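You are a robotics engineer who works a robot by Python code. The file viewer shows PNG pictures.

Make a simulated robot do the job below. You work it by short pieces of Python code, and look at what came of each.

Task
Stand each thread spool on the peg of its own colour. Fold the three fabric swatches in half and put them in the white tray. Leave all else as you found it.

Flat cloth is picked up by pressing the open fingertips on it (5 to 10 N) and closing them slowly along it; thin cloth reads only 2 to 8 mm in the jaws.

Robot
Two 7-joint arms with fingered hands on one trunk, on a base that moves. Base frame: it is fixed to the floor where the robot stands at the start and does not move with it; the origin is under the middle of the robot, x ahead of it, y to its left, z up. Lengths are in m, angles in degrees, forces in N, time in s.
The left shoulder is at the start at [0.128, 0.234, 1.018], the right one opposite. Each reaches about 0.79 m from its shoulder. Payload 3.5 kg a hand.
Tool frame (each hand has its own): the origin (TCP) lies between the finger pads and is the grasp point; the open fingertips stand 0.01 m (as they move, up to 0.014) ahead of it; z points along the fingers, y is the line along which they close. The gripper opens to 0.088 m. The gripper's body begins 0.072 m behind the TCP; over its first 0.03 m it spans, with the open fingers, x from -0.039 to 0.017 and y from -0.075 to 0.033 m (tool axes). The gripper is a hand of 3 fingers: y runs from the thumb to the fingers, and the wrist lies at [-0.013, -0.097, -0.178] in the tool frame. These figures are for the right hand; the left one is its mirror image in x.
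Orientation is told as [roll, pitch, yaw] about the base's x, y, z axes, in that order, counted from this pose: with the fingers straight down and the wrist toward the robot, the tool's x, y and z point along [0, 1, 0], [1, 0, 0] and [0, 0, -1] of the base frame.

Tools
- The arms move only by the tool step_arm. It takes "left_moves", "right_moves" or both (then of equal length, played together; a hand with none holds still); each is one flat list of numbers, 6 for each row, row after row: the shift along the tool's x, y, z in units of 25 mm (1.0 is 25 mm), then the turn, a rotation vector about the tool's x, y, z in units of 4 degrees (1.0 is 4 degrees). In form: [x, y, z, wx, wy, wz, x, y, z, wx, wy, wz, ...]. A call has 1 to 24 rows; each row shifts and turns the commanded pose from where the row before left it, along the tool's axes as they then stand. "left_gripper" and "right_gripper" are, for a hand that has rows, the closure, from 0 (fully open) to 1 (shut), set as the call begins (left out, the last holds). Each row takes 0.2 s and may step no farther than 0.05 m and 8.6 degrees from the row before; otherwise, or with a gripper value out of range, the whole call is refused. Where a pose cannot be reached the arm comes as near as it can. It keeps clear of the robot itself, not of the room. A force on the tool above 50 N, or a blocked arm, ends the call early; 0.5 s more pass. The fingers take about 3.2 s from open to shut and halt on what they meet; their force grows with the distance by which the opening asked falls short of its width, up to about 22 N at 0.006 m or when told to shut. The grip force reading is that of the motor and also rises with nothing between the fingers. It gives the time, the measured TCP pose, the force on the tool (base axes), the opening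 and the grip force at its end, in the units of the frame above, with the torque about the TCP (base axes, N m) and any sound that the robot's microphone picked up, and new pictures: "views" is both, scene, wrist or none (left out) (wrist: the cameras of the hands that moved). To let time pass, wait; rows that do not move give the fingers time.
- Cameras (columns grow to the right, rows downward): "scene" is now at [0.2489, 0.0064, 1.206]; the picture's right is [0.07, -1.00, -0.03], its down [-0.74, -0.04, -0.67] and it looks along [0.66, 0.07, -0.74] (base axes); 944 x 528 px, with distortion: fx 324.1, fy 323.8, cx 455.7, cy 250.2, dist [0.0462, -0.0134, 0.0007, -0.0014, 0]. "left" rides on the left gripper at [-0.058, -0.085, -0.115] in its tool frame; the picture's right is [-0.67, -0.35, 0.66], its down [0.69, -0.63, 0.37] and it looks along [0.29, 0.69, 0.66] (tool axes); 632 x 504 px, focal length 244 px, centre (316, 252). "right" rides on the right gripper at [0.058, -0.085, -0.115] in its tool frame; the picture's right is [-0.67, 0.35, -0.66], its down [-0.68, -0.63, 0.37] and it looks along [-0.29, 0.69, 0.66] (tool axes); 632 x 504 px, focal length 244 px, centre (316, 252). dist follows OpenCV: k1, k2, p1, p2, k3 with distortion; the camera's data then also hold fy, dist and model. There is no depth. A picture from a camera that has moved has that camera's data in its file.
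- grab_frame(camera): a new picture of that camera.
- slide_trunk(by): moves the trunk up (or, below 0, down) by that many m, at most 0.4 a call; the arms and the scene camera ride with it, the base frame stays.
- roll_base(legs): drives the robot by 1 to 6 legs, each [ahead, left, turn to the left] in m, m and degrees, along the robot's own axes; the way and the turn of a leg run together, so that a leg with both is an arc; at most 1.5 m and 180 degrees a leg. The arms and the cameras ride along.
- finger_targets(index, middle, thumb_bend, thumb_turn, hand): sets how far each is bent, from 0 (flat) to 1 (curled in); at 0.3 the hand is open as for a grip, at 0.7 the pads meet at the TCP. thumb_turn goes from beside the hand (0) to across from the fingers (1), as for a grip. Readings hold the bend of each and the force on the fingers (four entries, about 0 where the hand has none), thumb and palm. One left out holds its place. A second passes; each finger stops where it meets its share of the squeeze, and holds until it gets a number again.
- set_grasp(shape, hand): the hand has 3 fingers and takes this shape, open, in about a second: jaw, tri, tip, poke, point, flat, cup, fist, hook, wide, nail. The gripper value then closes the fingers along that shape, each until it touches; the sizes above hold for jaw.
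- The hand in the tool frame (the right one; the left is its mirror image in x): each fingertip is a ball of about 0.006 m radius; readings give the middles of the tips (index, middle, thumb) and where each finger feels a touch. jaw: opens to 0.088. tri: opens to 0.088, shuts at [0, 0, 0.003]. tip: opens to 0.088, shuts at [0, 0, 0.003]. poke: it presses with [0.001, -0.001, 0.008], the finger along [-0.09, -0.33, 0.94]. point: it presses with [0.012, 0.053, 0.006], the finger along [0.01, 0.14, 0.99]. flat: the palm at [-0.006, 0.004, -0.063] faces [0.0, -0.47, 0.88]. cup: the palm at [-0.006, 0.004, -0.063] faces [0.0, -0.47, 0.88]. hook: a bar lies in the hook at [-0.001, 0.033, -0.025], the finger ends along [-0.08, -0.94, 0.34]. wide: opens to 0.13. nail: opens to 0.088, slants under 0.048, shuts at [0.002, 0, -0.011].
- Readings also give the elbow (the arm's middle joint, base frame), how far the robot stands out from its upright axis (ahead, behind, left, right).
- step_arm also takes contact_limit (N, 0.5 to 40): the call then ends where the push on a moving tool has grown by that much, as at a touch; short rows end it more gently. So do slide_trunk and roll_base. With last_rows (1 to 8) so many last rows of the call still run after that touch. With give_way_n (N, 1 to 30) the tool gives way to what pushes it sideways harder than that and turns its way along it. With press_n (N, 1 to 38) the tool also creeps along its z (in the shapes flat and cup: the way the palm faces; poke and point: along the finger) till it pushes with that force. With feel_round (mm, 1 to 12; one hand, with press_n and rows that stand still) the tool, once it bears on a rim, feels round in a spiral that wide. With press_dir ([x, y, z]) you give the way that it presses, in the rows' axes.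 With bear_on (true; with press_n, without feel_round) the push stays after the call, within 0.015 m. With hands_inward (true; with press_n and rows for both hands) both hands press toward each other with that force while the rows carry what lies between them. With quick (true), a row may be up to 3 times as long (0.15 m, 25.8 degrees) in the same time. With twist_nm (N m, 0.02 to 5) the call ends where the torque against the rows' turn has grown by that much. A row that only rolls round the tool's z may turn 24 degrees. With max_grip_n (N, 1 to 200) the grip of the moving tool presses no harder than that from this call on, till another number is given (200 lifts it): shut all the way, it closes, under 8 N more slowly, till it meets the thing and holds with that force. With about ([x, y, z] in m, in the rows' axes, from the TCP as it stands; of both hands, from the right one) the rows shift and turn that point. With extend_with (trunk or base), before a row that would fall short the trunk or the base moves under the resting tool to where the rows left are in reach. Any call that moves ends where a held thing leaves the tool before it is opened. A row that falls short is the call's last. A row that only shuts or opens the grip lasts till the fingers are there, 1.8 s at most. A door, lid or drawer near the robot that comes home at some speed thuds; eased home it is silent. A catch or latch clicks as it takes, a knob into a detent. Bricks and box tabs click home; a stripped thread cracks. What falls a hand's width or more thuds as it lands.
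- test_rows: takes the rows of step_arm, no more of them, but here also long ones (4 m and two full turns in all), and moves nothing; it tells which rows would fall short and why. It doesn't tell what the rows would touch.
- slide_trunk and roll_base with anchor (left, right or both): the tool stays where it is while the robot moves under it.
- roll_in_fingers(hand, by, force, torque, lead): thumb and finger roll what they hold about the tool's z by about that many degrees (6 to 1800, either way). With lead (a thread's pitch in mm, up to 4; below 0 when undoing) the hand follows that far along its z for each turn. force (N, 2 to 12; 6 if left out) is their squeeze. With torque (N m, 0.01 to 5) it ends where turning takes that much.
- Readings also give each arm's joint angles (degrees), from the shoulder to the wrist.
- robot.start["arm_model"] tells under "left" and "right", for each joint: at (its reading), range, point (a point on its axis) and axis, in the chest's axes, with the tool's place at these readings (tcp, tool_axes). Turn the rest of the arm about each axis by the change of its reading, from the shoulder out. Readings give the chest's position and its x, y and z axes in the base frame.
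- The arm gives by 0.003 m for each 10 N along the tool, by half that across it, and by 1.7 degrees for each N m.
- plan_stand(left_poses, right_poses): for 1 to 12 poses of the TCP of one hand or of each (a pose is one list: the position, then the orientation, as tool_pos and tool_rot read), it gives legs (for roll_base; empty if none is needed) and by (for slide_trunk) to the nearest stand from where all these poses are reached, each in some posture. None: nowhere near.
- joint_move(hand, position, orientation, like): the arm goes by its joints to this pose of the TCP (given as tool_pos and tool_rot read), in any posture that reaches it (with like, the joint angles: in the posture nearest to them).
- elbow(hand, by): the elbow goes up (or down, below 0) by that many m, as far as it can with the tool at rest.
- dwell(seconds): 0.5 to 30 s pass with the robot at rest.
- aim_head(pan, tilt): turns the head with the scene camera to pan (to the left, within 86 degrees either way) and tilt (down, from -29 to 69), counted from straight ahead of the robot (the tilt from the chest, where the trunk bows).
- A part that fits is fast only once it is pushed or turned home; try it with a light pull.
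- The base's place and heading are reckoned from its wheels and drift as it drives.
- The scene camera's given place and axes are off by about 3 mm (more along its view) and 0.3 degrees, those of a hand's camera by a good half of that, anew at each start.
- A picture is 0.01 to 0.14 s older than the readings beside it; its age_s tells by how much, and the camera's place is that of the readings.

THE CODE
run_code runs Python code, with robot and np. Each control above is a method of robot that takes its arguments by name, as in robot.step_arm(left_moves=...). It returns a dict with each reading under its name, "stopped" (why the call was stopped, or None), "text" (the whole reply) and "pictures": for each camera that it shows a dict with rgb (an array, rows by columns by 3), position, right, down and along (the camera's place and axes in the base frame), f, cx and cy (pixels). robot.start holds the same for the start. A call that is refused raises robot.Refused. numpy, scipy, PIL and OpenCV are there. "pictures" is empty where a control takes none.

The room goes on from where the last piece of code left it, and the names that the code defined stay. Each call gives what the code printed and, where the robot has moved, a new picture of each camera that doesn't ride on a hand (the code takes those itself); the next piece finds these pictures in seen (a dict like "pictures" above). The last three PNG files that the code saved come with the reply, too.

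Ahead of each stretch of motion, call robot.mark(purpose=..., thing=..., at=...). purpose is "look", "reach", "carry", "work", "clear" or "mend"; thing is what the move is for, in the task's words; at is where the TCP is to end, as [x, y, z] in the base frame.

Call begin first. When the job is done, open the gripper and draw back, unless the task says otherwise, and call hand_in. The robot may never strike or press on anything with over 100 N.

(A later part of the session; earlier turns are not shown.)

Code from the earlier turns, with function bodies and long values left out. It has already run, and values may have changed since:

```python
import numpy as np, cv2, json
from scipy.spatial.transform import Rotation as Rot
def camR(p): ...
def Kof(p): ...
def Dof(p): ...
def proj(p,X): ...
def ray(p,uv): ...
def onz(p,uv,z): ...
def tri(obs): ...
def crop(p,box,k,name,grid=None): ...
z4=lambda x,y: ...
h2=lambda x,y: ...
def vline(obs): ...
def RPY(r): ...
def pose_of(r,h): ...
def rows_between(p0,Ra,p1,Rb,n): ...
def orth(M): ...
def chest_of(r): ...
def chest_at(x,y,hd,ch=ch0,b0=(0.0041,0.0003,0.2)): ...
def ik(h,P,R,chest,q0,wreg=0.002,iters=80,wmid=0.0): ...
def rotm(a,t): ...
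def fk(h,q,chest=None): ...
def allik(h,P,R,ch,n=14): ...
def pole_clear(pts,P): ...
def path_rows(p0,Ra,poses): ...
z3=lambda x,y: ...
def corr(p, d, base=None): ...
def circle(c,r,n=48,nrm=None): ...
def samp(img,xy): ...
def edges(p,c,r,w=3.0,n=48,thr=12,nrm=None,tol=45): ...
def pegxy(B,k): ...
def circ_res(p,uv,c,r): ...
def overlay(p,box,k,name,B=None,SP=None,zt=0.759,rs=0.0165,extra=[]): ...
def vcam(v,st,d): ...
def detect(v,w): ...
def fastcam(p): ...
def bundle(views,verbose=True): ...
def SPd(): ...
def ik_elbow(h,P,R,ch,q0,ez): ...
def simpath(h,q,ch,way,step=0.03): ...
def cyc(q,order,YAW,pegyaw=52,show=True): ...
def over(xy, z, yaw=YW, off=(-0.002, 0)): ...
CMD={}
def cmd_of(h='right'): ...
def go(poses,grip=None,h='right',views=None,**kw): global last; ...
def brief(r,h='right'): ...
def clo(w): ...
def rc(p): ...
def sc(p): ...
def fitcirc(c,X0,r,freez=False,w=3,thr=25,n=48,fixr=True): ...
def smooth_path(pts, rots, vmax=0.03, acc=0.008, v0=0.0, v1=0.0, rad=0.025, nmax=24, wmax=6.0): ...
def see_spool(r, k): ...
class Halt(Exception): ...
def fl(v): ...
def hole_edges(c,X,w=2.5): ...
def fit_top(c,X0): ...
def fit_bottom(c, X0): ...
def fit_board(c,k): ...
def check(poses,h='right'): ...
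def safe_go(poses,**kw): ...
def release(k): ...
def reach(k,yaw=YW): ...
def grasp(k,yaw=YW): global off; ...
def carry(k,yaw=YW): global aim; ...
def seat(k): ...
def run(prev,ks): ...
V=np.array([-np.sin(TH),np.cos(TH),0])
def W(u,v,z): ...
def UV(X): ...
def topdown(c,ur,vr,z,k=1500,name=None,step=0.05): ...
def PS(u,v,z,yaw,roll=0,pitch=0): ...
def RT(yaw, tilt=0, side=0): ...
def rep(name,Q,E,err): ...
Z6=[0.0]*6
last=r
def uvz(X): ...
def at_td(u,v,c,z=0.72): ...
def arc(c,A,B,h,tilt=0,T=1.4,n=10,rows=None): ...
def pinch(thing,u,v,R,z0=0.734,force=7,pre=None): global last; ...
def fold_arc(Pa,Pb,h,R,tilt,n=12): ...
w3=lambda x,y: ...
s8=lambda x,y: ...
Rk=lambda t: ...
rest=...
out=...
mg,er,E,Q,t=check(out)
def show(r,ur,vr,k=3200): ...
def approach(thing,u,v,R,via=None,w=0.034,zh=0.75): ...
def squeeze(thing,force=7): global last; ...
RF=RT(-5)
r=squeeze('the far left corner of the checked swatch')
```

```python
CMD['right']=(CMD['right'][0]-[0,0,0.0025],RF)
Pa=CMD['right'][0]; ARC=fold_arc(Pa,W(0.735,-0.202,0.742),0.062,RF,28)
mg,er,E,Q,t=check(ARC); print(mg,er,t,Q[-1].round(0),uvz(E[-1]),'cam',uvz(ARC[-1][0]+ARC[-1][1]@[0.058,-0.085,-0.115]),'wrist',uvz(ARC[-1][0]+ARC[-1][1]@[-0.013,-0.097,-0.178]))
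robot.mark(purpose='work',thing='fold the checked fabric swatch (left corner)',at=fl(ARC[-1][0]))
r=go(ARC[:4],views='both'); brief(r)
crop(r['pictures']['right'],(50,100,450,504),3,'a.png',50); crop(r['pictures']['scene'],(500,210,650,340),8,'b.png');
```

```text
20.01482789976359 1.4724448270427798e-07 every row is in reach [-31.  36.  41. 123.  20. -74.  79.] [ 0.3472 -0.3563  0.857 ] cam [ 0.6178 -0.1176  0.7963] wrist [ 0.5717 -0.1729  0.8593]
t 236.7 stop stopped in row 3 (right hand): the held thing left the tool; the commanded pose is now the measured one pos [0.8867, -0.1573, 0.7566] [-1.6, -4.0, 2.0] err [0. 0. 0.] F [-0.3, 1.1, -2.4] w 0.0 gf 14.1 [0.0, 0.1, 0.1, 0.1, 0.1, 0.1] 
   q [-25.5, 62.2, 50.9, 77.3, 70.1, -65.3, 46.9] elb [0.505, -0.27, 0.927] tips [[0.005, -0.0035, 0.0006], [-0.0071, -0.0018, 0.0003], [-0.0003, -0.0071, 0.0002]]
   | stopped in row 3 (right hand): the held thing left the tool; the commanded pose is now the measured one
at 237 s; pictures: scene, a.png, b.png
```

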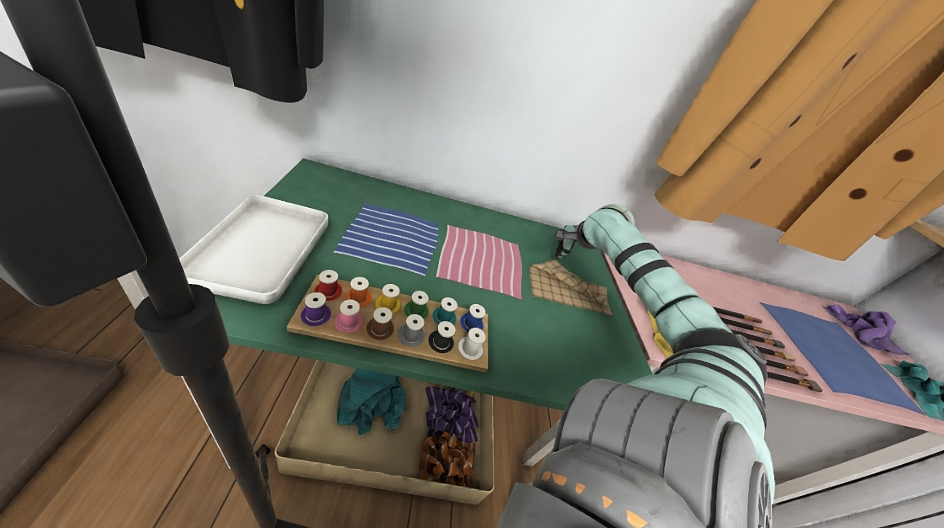

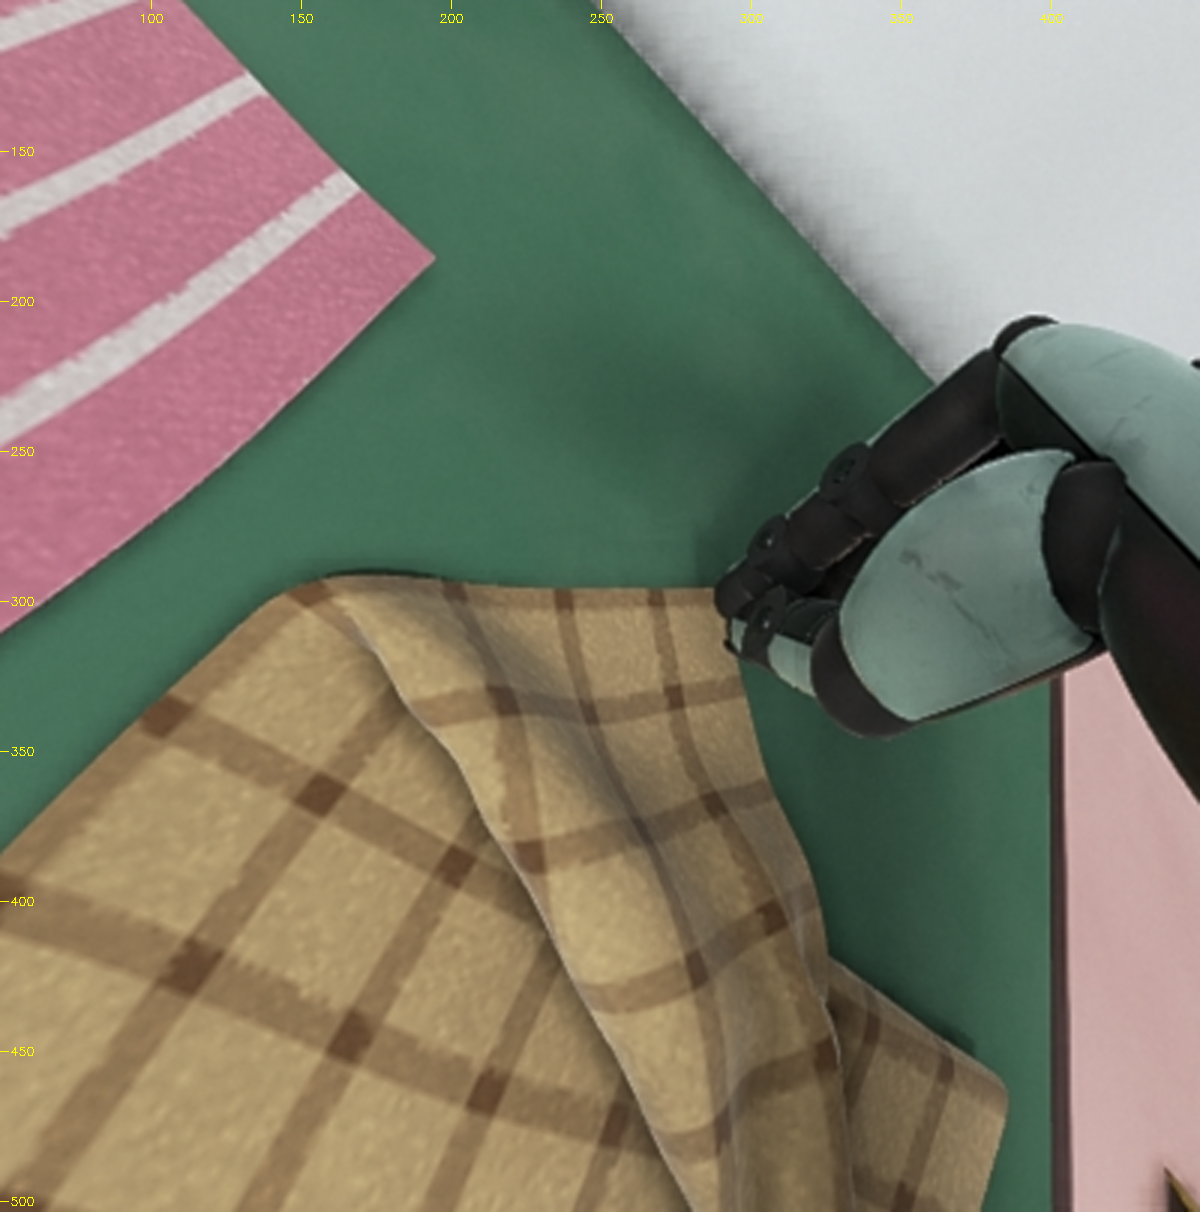

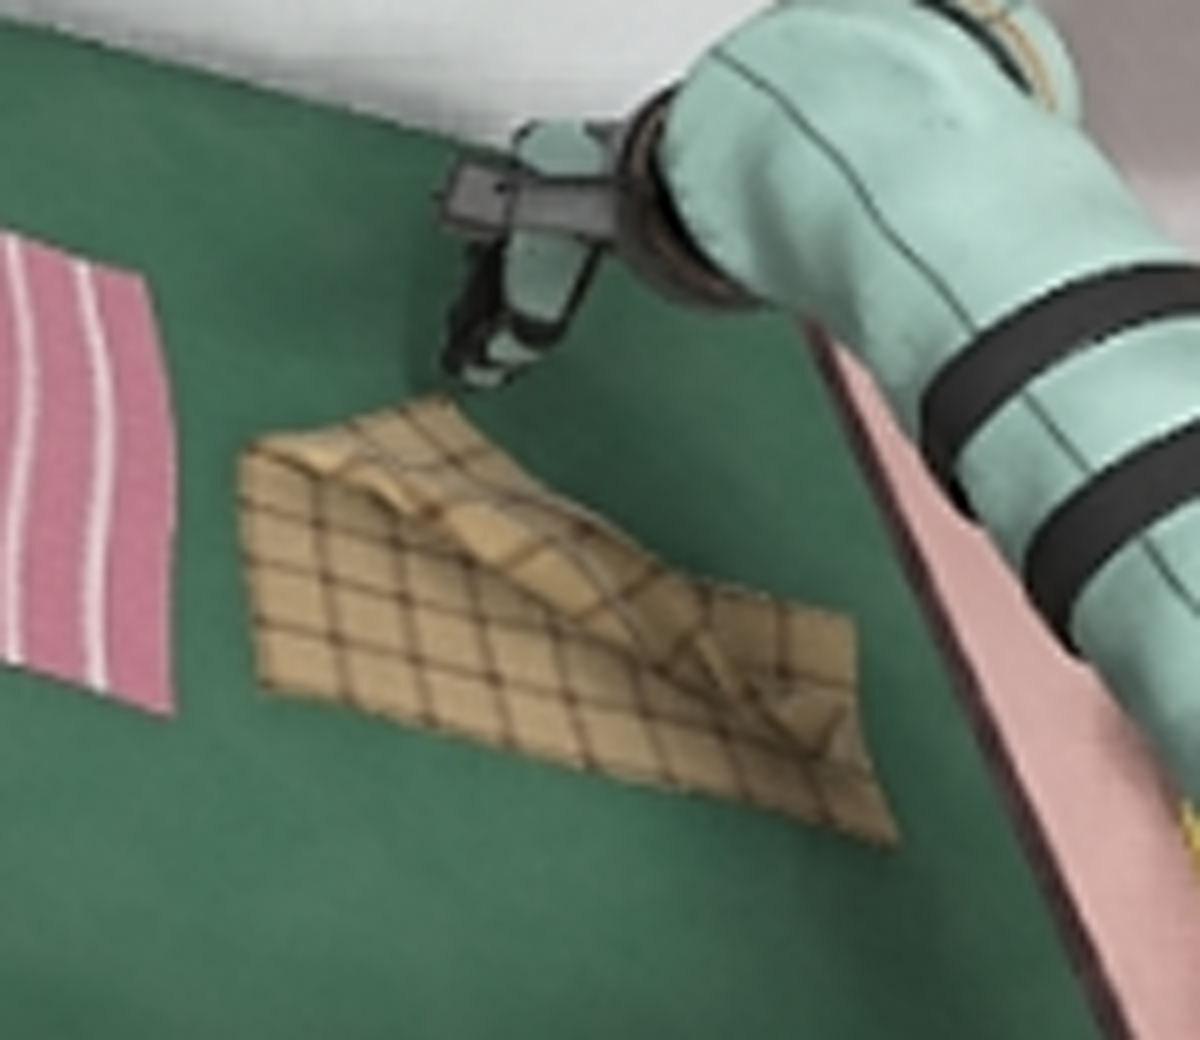

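```python
R21=r['pictures']['right']; S21=r['pictures']['scene']
topdown(rc(R21),(0.76,0.91),(-0.38,-0.17),0.722,5000,'c.png',step=0.0125); topdown(sc(S21),(0.70,0.91),(-0.41,-0.17),0.722,4000,'b.png',step=0.025)
for name,a,b in (('r1c0',(655,596),(405,410)),('r2c0',(565,598),(362,426)),('r1c1',(673,695),(425,437)),('r2c1',(585,715),(385,455)),('r4c0',(310,595),(258,450))):
    X,res=tri([(rc(R21),w3(*a)),(sc(S21),s8(*b))]); print(name,uvz(X),res, UV(onz(rc(R21),[w3(*a)],0.722)))
print(UV(onz(sc(S21),[s8(450,397)],0.721)))
```

```text
r1c0 [ 0.8672 -0.259   0.7203] [array([0.1, 0.1]), array([-0., -0.])] [[ 0.8661 -0.2581]]
r2c0 [ 0.8524 -0.2405  0.7212] [array([0.8, 1.2]), array([-0.3, -0.2])] [[ 0.8523 -0.2394]]
r1c1 [ 0.8433 -0.2623  0.7312] [array([-6.4, -4.2]), array([2. , 0.1])] [[ 0.8483 -0.2726]]
r2c1 [ 0.8319 -0.248   0.7282] [array([-6. , -5.3]), array([1.9, 0.4])] [[ 0.8338 -0.2554]]
r4c0 [ 0.8249 -0.2013  0.7231] [array([0.4, 1.1]), array([-0.2, -0.2])] [[ 0.8256 -0.2008]]
[[ 0.8794 -0.2767]]
at 237 s; pictures: c.png, b.png
```

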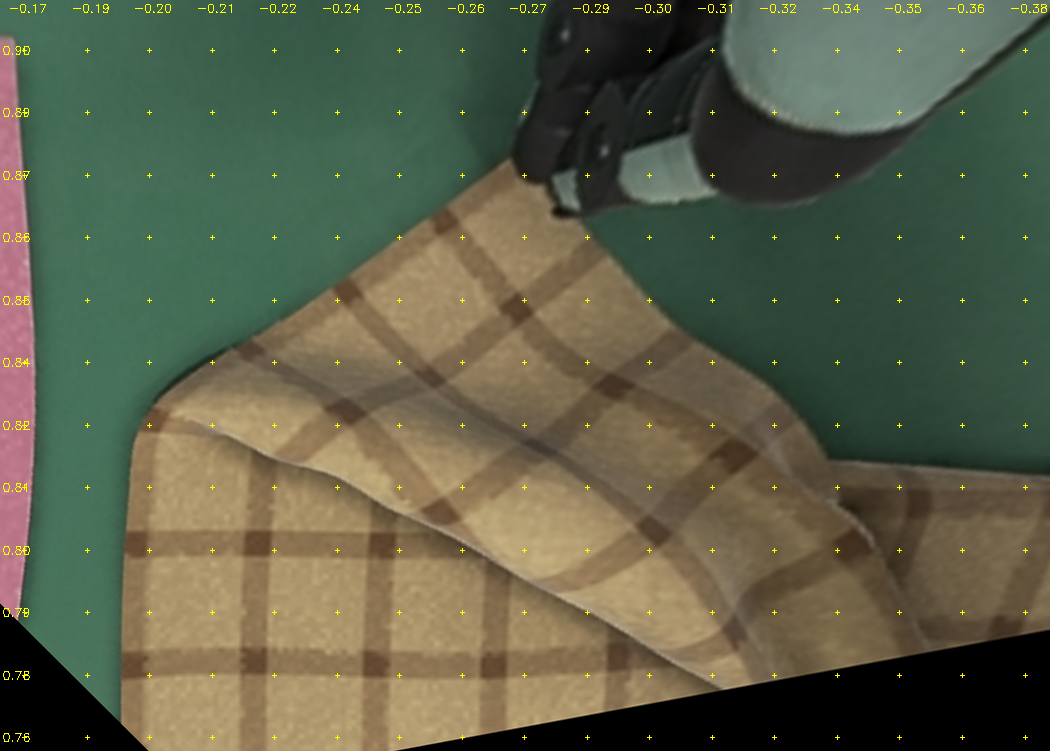

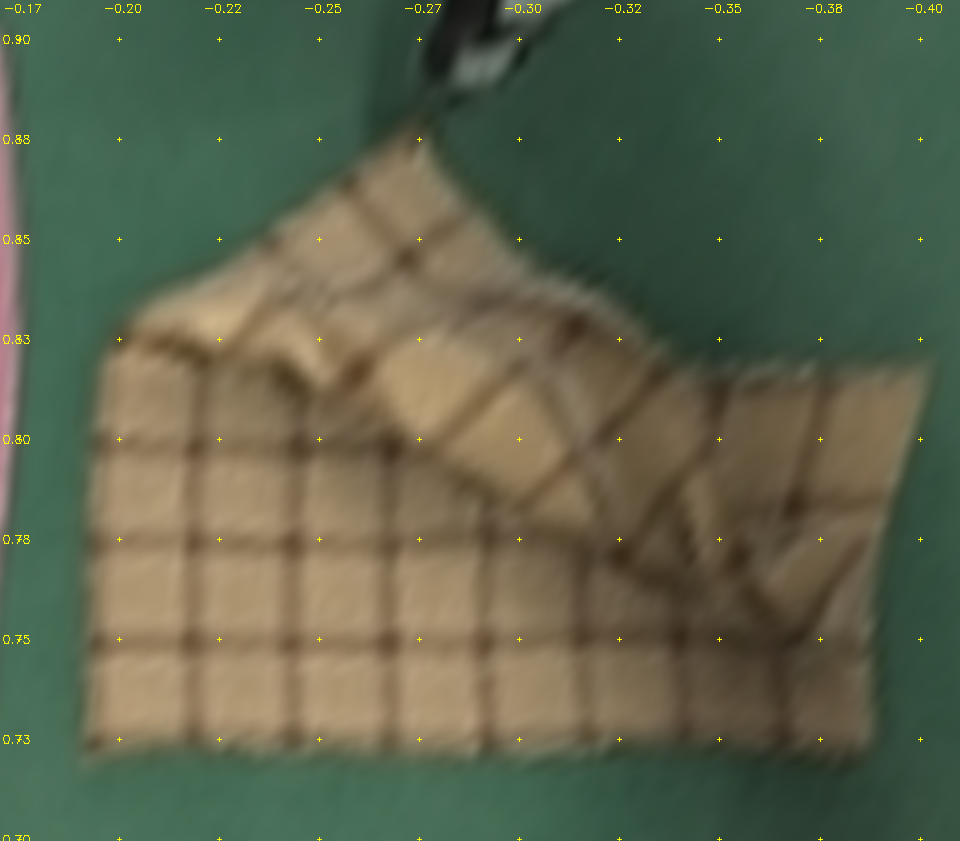

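```python
RF=RT(-52); p0,Ra=CMD['right']; P=W(0.853,-0.2592,0.735)
from scipy.spatial.transform import Slerp
sl=Slerp([0,1],Rot.from_matrix(np.array([Ra,RF])))
poses=[(p0+(P-p0)*np.array([a,a,b]),sl(a).as_matrix()) for a,b in ((0.08,0),(0.22,0),(0.38,0.03),(0.55,0.1),(0.72,0.22),(0.87,0.42),(0.97,0.66),(1,0.88),(1,1))]
ARC=fold_arc(P,W(0.745,-0.205,0.745),0.055,RF,28)
mg,er,E,Q,t=check(poses+ARC); print(mg,er,t,Q[8].round(0),Q[-1].round(0),uvz(E[-1]),'cam',uvz(ARC[-1][0]+ARC[-1][1]@[0.058,-0.085,-0.115]),'wrist',uvz(ARC[-1][0]+ARC[-1][1]@[-0.013,-0.097,-0.178]))
robot.mark(purpose='mend',thing='checked fabric swatch, far left corner (pinch again)',at=fl([P[0],P[1],0.729]))
r=go(poses,grip=clo(0.037),views='wrist'); brief(r); crop(r['pictures']['right'],(150,170,400,450),4,'c.png',20)
r=squeeze('the far left corner of the checked swatch')
crop(r['pictures']['right'],(150,170,400,450),4,'a.png',20); crop(r['pictures']['scene'],(500,210,650,340),8,'b.png');
```

```text
15.669366605050726 1.8678785139890684e-07 every row is in reach [-13.  69.  37.  73.  66. -99. 110.] [ -26.   56.   29.  118.   45. -123.  156.] [ 0.4425 -0.3387  0.8984] cam [ 0.6956 -0.0808  0.8221] wrist [ 0.6101 -0.104   0.8584]
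t 239.5 stop None pos [0.8777, -0.1508, 0.7357] [0.1, -0.4, -44.6] err [-0.9  0.1  0.7] F [0.7, 0.2, -0.6] w 0.0365 gf 0.1 [0.0, 0.0, 0.0, 0.0, 0.1, 0.0] 
   q [-12.8, 68.0, 38.3, 73.4, 65.6, -99.5, 110.0] elb [0.541, -0.225, 0.921] tips [[0.0055, 0.0241, 0.0041], [-0.0098, 0.0235, 0.0041], [0.0003, -0.0258, 0.0015]]
pressed at z 0.7313 [0.7, -0.3, 0.7]
t 243.5 stop None pos [0.8787, -0.1501, 0.7311] [0.4, -0.3, -45.1] err [0.  0.  0.5] F [1.9, 1.9, 8.8] w 0.0 gf 22.1 [0.1, 0.0, 0.0, 0.0, 0.0, 0.1] 
   q [-11.8, 67.8, 37.3, 72.3, 64.9, -98.6, 110.0] elb [0.542, -0.222, 0.918] tips [[0.0046, -0.0006, 0.0017], [-0.0097, -0.0039, 0.0027], [-0.0009, -0.0111, 0.0022]]
at 244 s; pictures: scene, c.png, a.png, b.png
```

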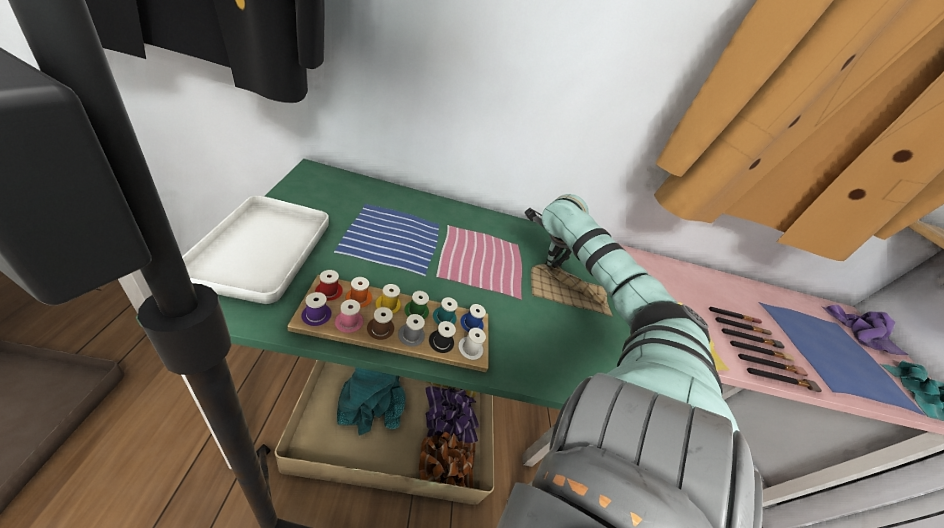

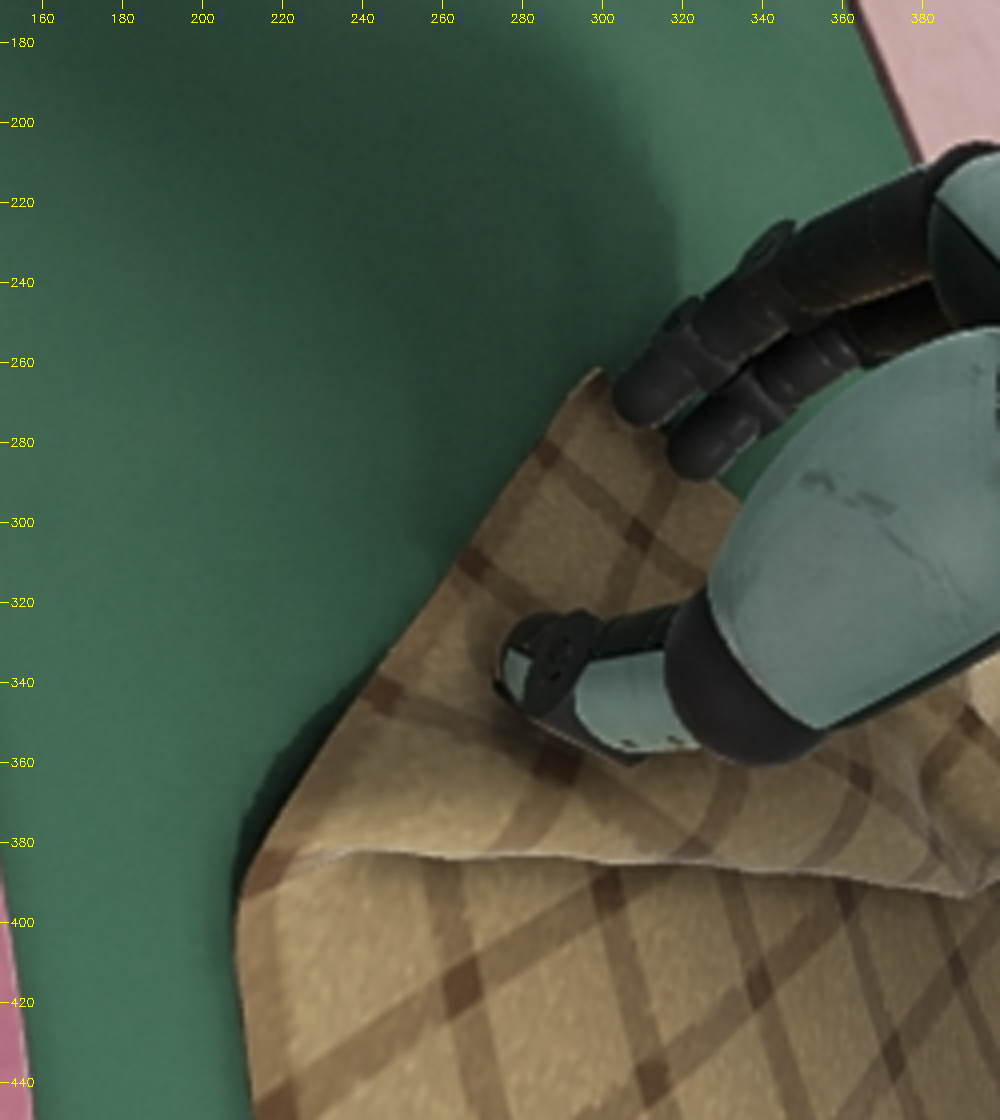

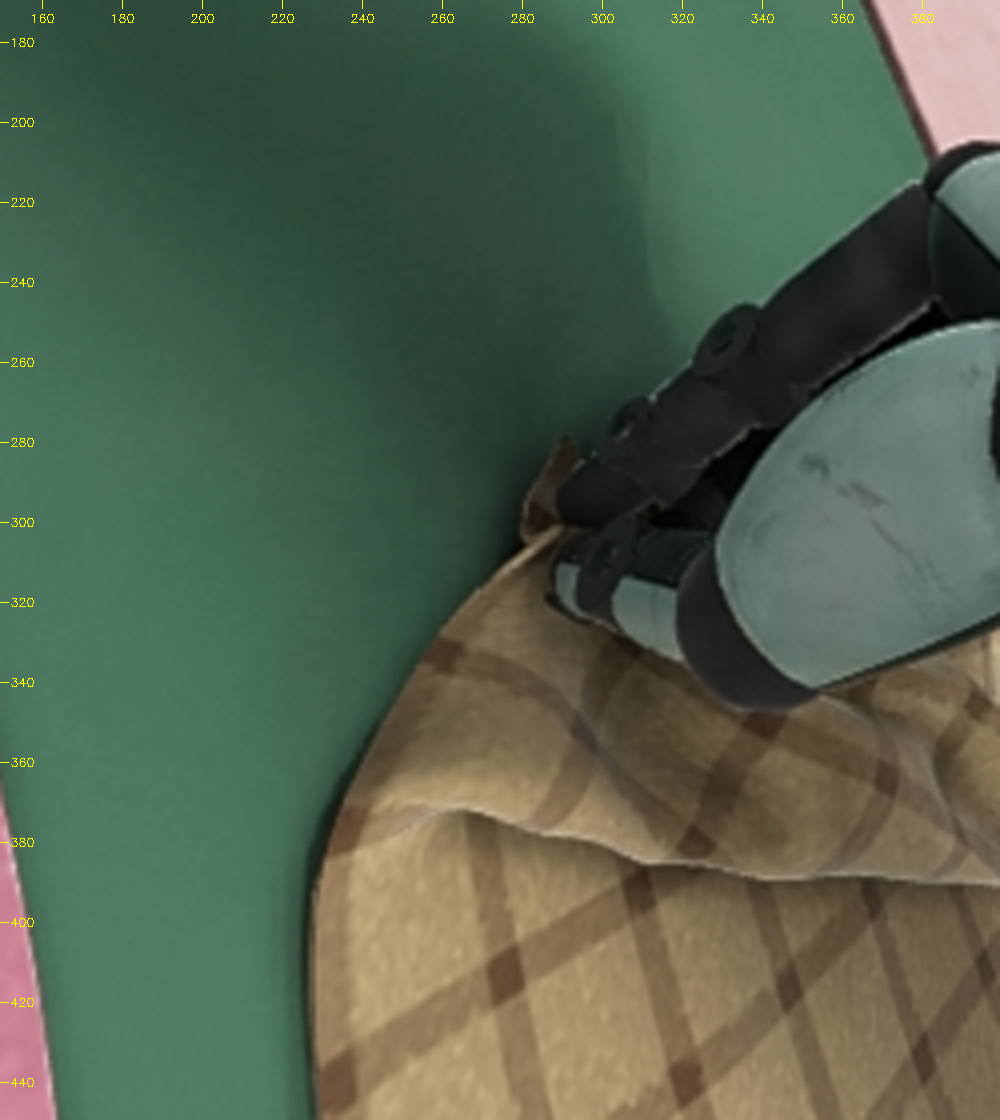

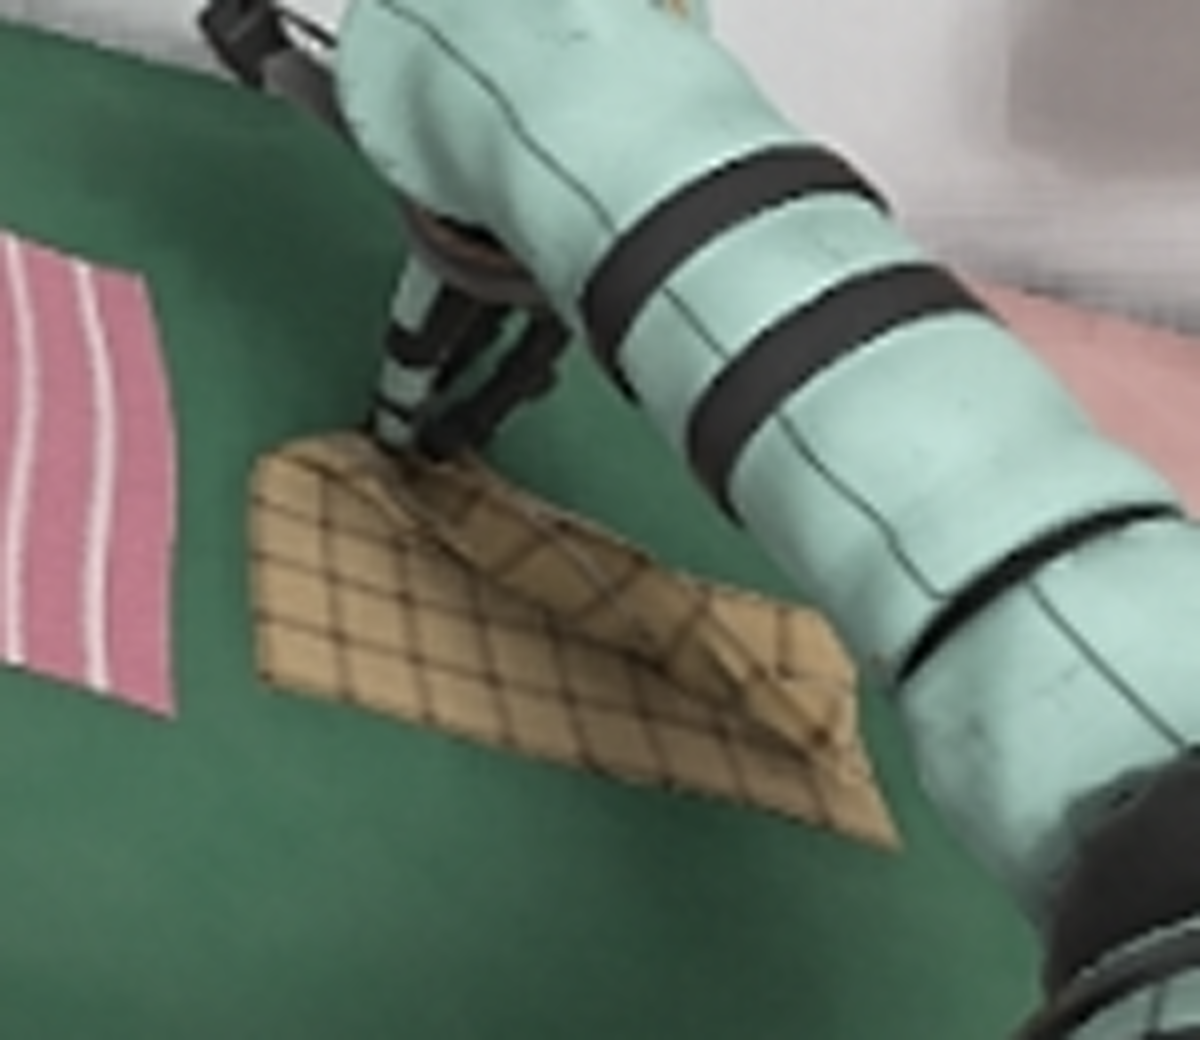

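```python
CMD['right']=(CMD['right'][0]-[0,0,0.0025],RF)
Pa=CMD['right'][0]; ARC=fold_arc(Pa,W(0.760,-0.208,0.745),0.045,RF,28)
robot.mark(purpose='work',thing='fold the checked fabric swatch (left corner)',at=fl(ARC[-1][0]))
r=go(ARC[:7],views='both'); brief(r)
crop(r['pictures']['right'],(130,170,480,504),3.5,'a.png',50); crop(r['pictures']['scene'],(500,210,650,340),8,'b.png');
```

```text
t 245.4 stop None pos [0.8123, -0.1253, 0.7813] [7.3, -15.6, -45.9] err [-1.3 -0.5 -0.6] F [-1.1, -0.1, -0.8] w 0.0 gf 22.0 [0.0, 0.0, 0.0, 0.0, 0.1, 0.0] 
   q [-24.4, 60.5, 42.8, 106.4, 58.0, -117.0, 137.1] elb [0.501, -0.27, 0.915] tips [[0.0046, -0.0006, 0.0017], [-0.0097, -0.0039, 0.0027], [-0.0006, -0.0097, 0.0001]]
at 245 s; pictures: scene, a.png, b.png
```

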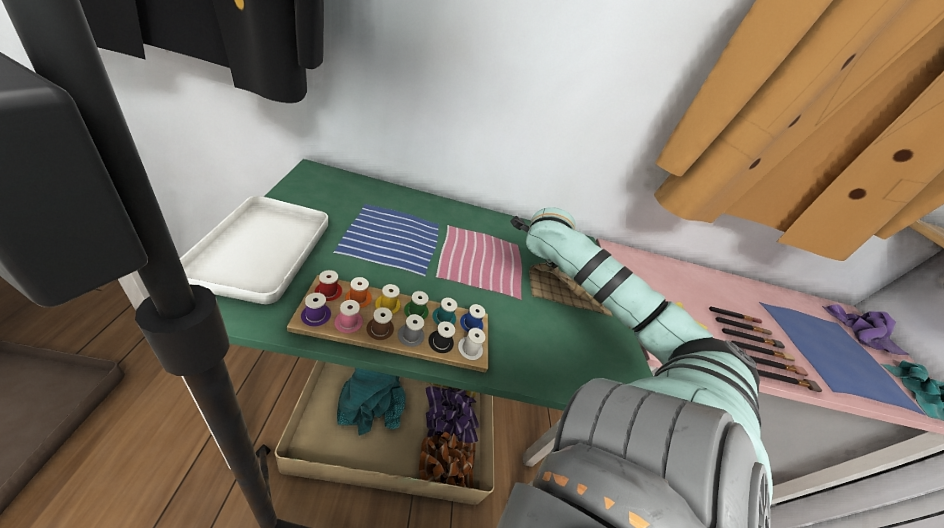

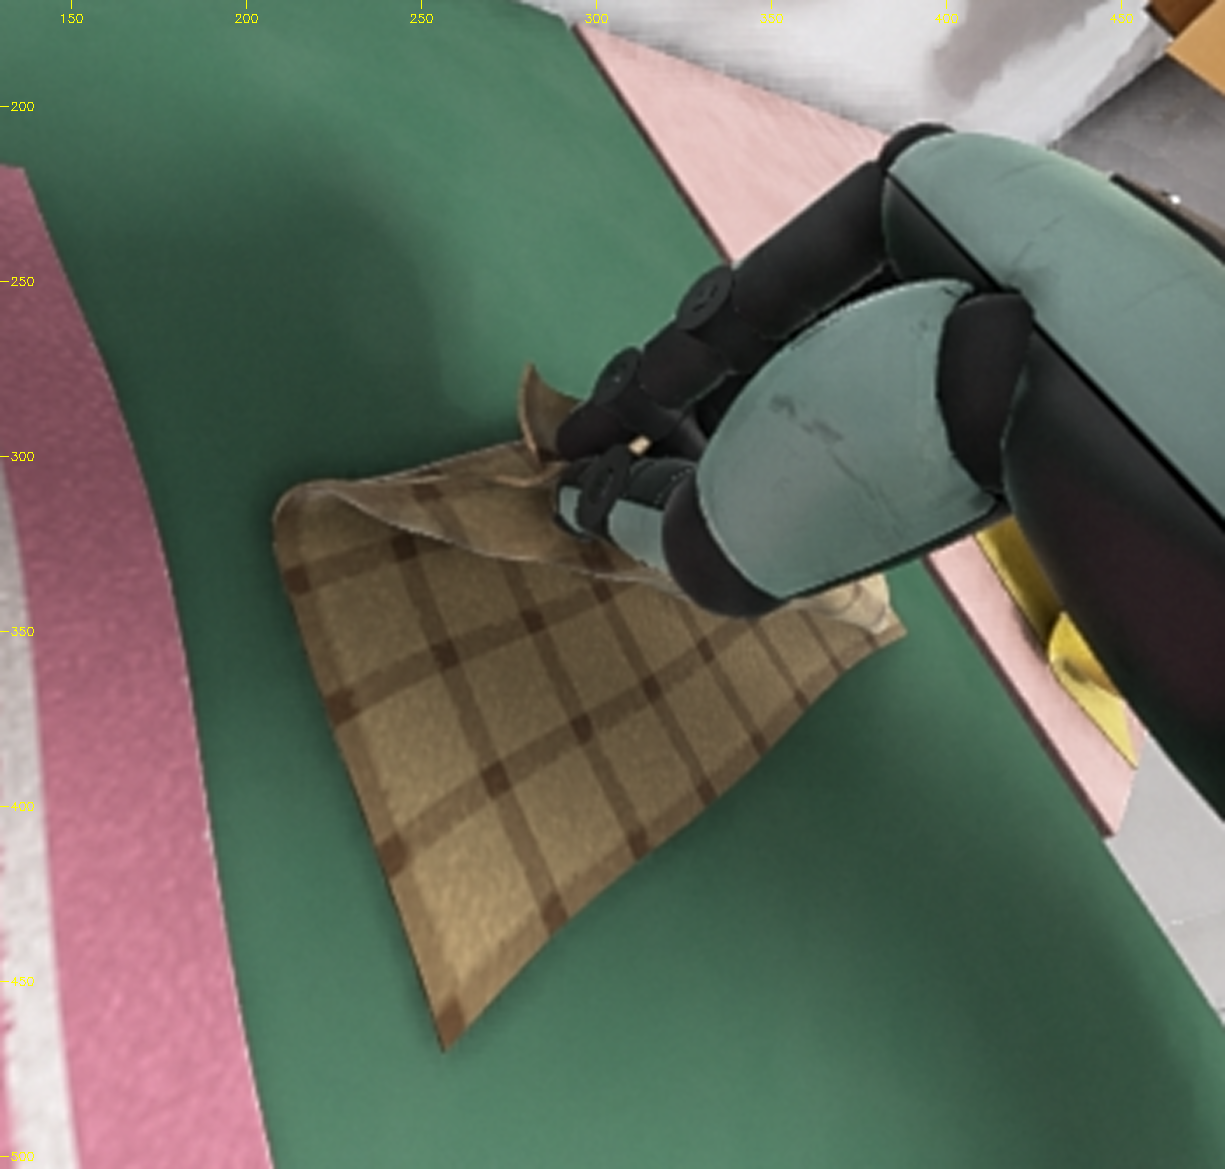

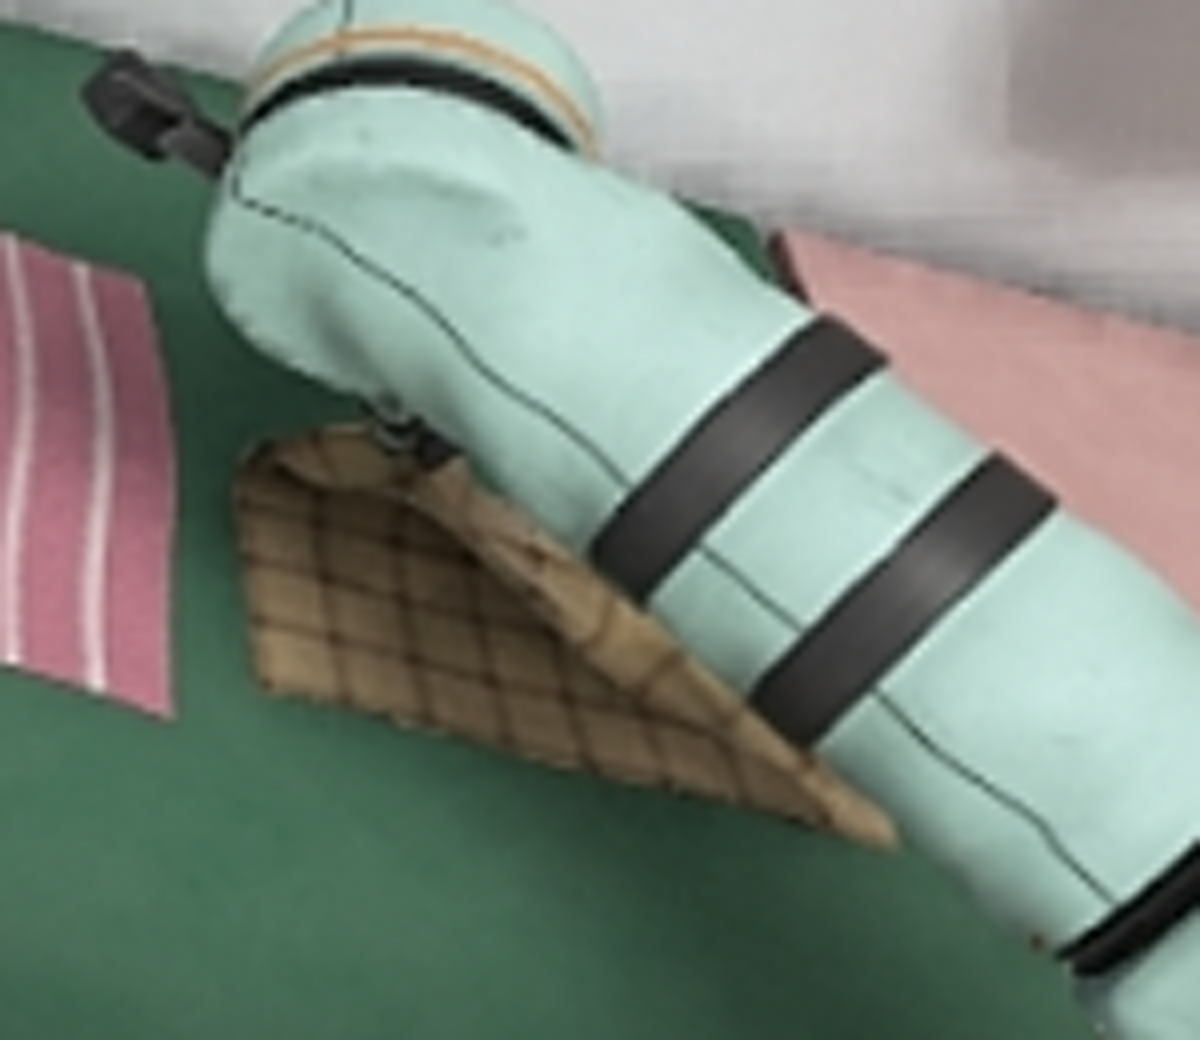

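```python
r=go(ARC[7:],views='wrist'); brief(r); crop(r['pictures']['right'],(130,170,480,504),3.5,'d.png',50)
Pe,Re=CMD['right']; sl=Slerp([0,1],Rot.from_matrix(np.array([Re,RT(-15)])))
out=[(Pe,Re)]*3+[(W(*p),sl(a).as_matrix()) for p,a in (((0.753,-0.206,0.743),0.08),((0.741,-0.204,0.741),0.2),((0.726,-0.202,0.741),0.33),((0.711,-0.200,0.747),0.46),((0.703,-0.197,0.765),0.6),((0.708,-0.192,0.788),0.74),((0.725,-0.185,0.805),0.88),((0.75,-0.18,0.815),1))]
mg,er,E,Q,t=check(out); print(mg,er,t,uvz(E[E[:,2].argmin()])); print(np.array([np.r_[uvz(p+R@[0.058,-0.085,-0.115]),uvz(p+R@[-0.013,-0.097,-0.178])] for p,R in out]).round(3))
```

```text
t 246.8 stop None pos [0.7794, -0.1124, 0.7441] [11.9, -25.7, -47.4] err [-0.6 -0.7 -0.9] F [0.1, 0.2, -0.7] w 0.0 gf 21.8 [0.1, 0.1, 0.1, 0.0, 0.0, 0.0] 
   q [-23.2, 55.1, 29.9, 114.2, 41.8, -121.0, 150.8] elb [0.482, -0.272, 0.8871] tips [[0.0046, -0.0006, 0.0017], [-0.0097, -0.0039, 0.0027], [-0.0006, -0.0097, 0.0001]]
16.421336749895417 1.6434067509182058e-07 every row is in reach [ 0.4449 -0.33    0.8859]
[[ 0.712 -0.083  0.821  0.626 -0.105  0.858]
 [ 0.712 -0.083  0.821  0.626 -0.105  0.858]
 [ 0.712 -0.083  0.821  0.626 -0.105  0.858]
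 [ 0.701 -0.084  0.822  0.619 -0.111  0.862]
 [ 0.685 -0.087  0.824  0.607 -0.12   0.869]
 [ 0.666 -0.09   0.829  0.594 -0.13   0.878]
 [ 0.648 -0.094  0.84   0.583 -0.141  0.893]
 [ 0.637 -0.098  0.864  0.58  -0.151  0.92 ]
 [ 0.641 -0.1    0.892  0.593 -0.158  0.952]
 [ 0.658 -0.101  0.915  0.619 -0.163  0.977]
 [ 0.683 -0.102  0.93   0.653 -0.168  0.993]]
at 247 s; pictures: scene, d.png
```

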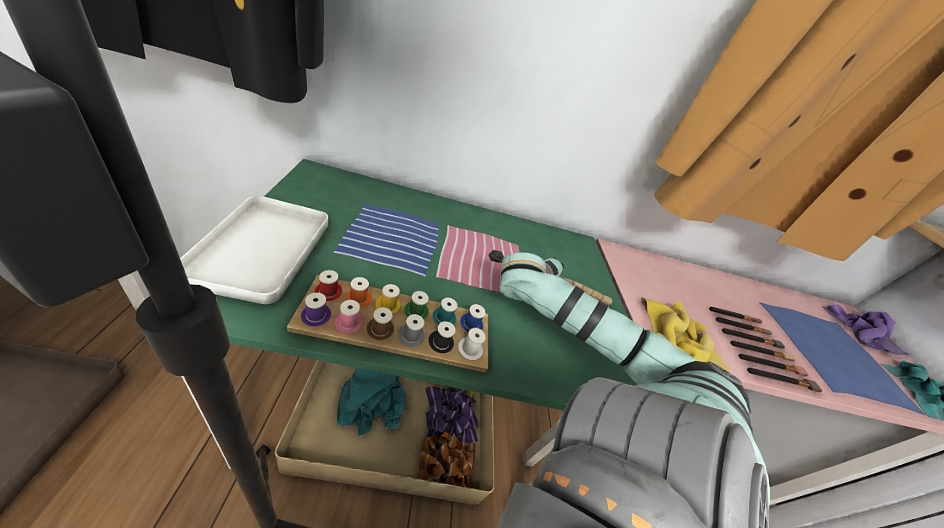

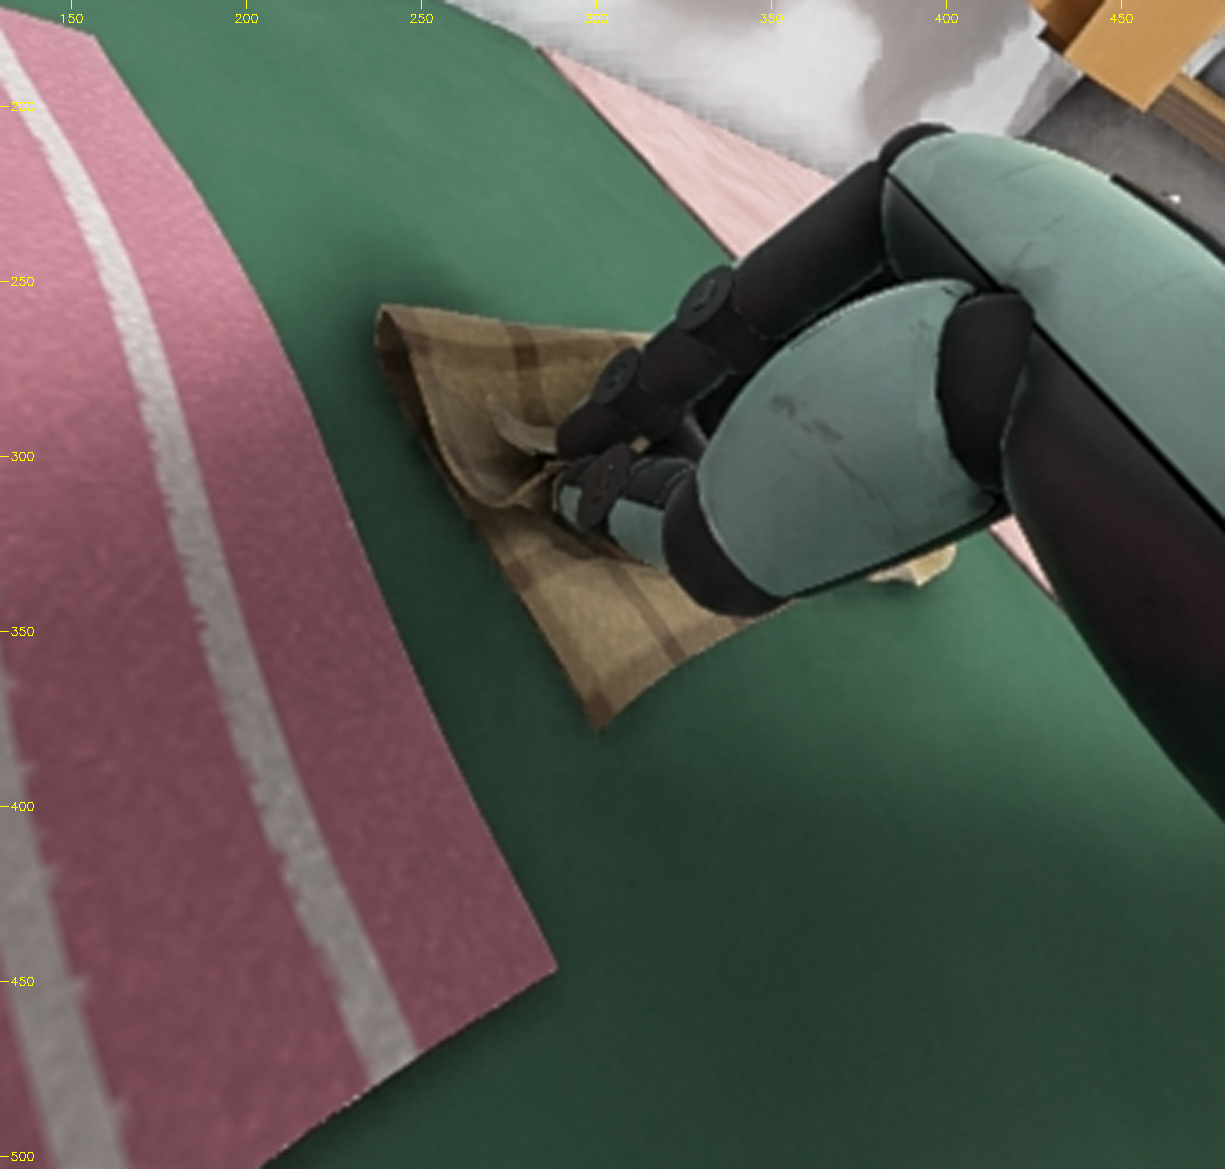

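```python
r=go([(W(0.751,-0.206,0.745),Re),(W(0.741,-0.204,0.744),Re)]); Pe,Re=CMD['right']
out=[(Pe,Re)]*3+[(W(*p),sl(a).as_matrix()) for p,a in (((0.735,-0.203,0.742),0.1),((0.724,-0.201,0.740),0.24),((0.711,-0.199,0.740),0.38),((0.700,-0.197,0.749),0.52),((0.698,-0.195,0.768),0.65),((0.707,-0.191,0.79),0.78),((0.726,-0.185,0.806),0.9),((0.75,-0.18,0.815),1))]
robot.mark(purpose='clear',thing='checked fabric swatch (left corner)',at=fl(out[-1][0]))
r=go(out,grip=clo(0.036),views='both'); brief(r)
show(r,(0.68,0.88),(-0.42,-0.16))
```

```text
t 251.2 stop None pos [0.7663, -0.0857, 0.8151] [0.0, -0.1, -7.7] err [-0.3 -0.5  0.1] F [-0.3, 0.2, -1.2] w 0.0362 gf 0.1 [0.1, 0.1, 0.0, 0.0, 0.0, 0.0] 
   q [-43.5, 62.8, 59.8, 113.5, 78.2, -91.5, 93.4] elb [0.48, -0.307, 0.982] tips [[0.0049, 0.0234, 0.0034], [-0.0096, 0.0244, 0.0028], [0.0002, -0.0255, 0.0028]]
at 251 s; pictures: scene, c.png, b.png, a.png
```

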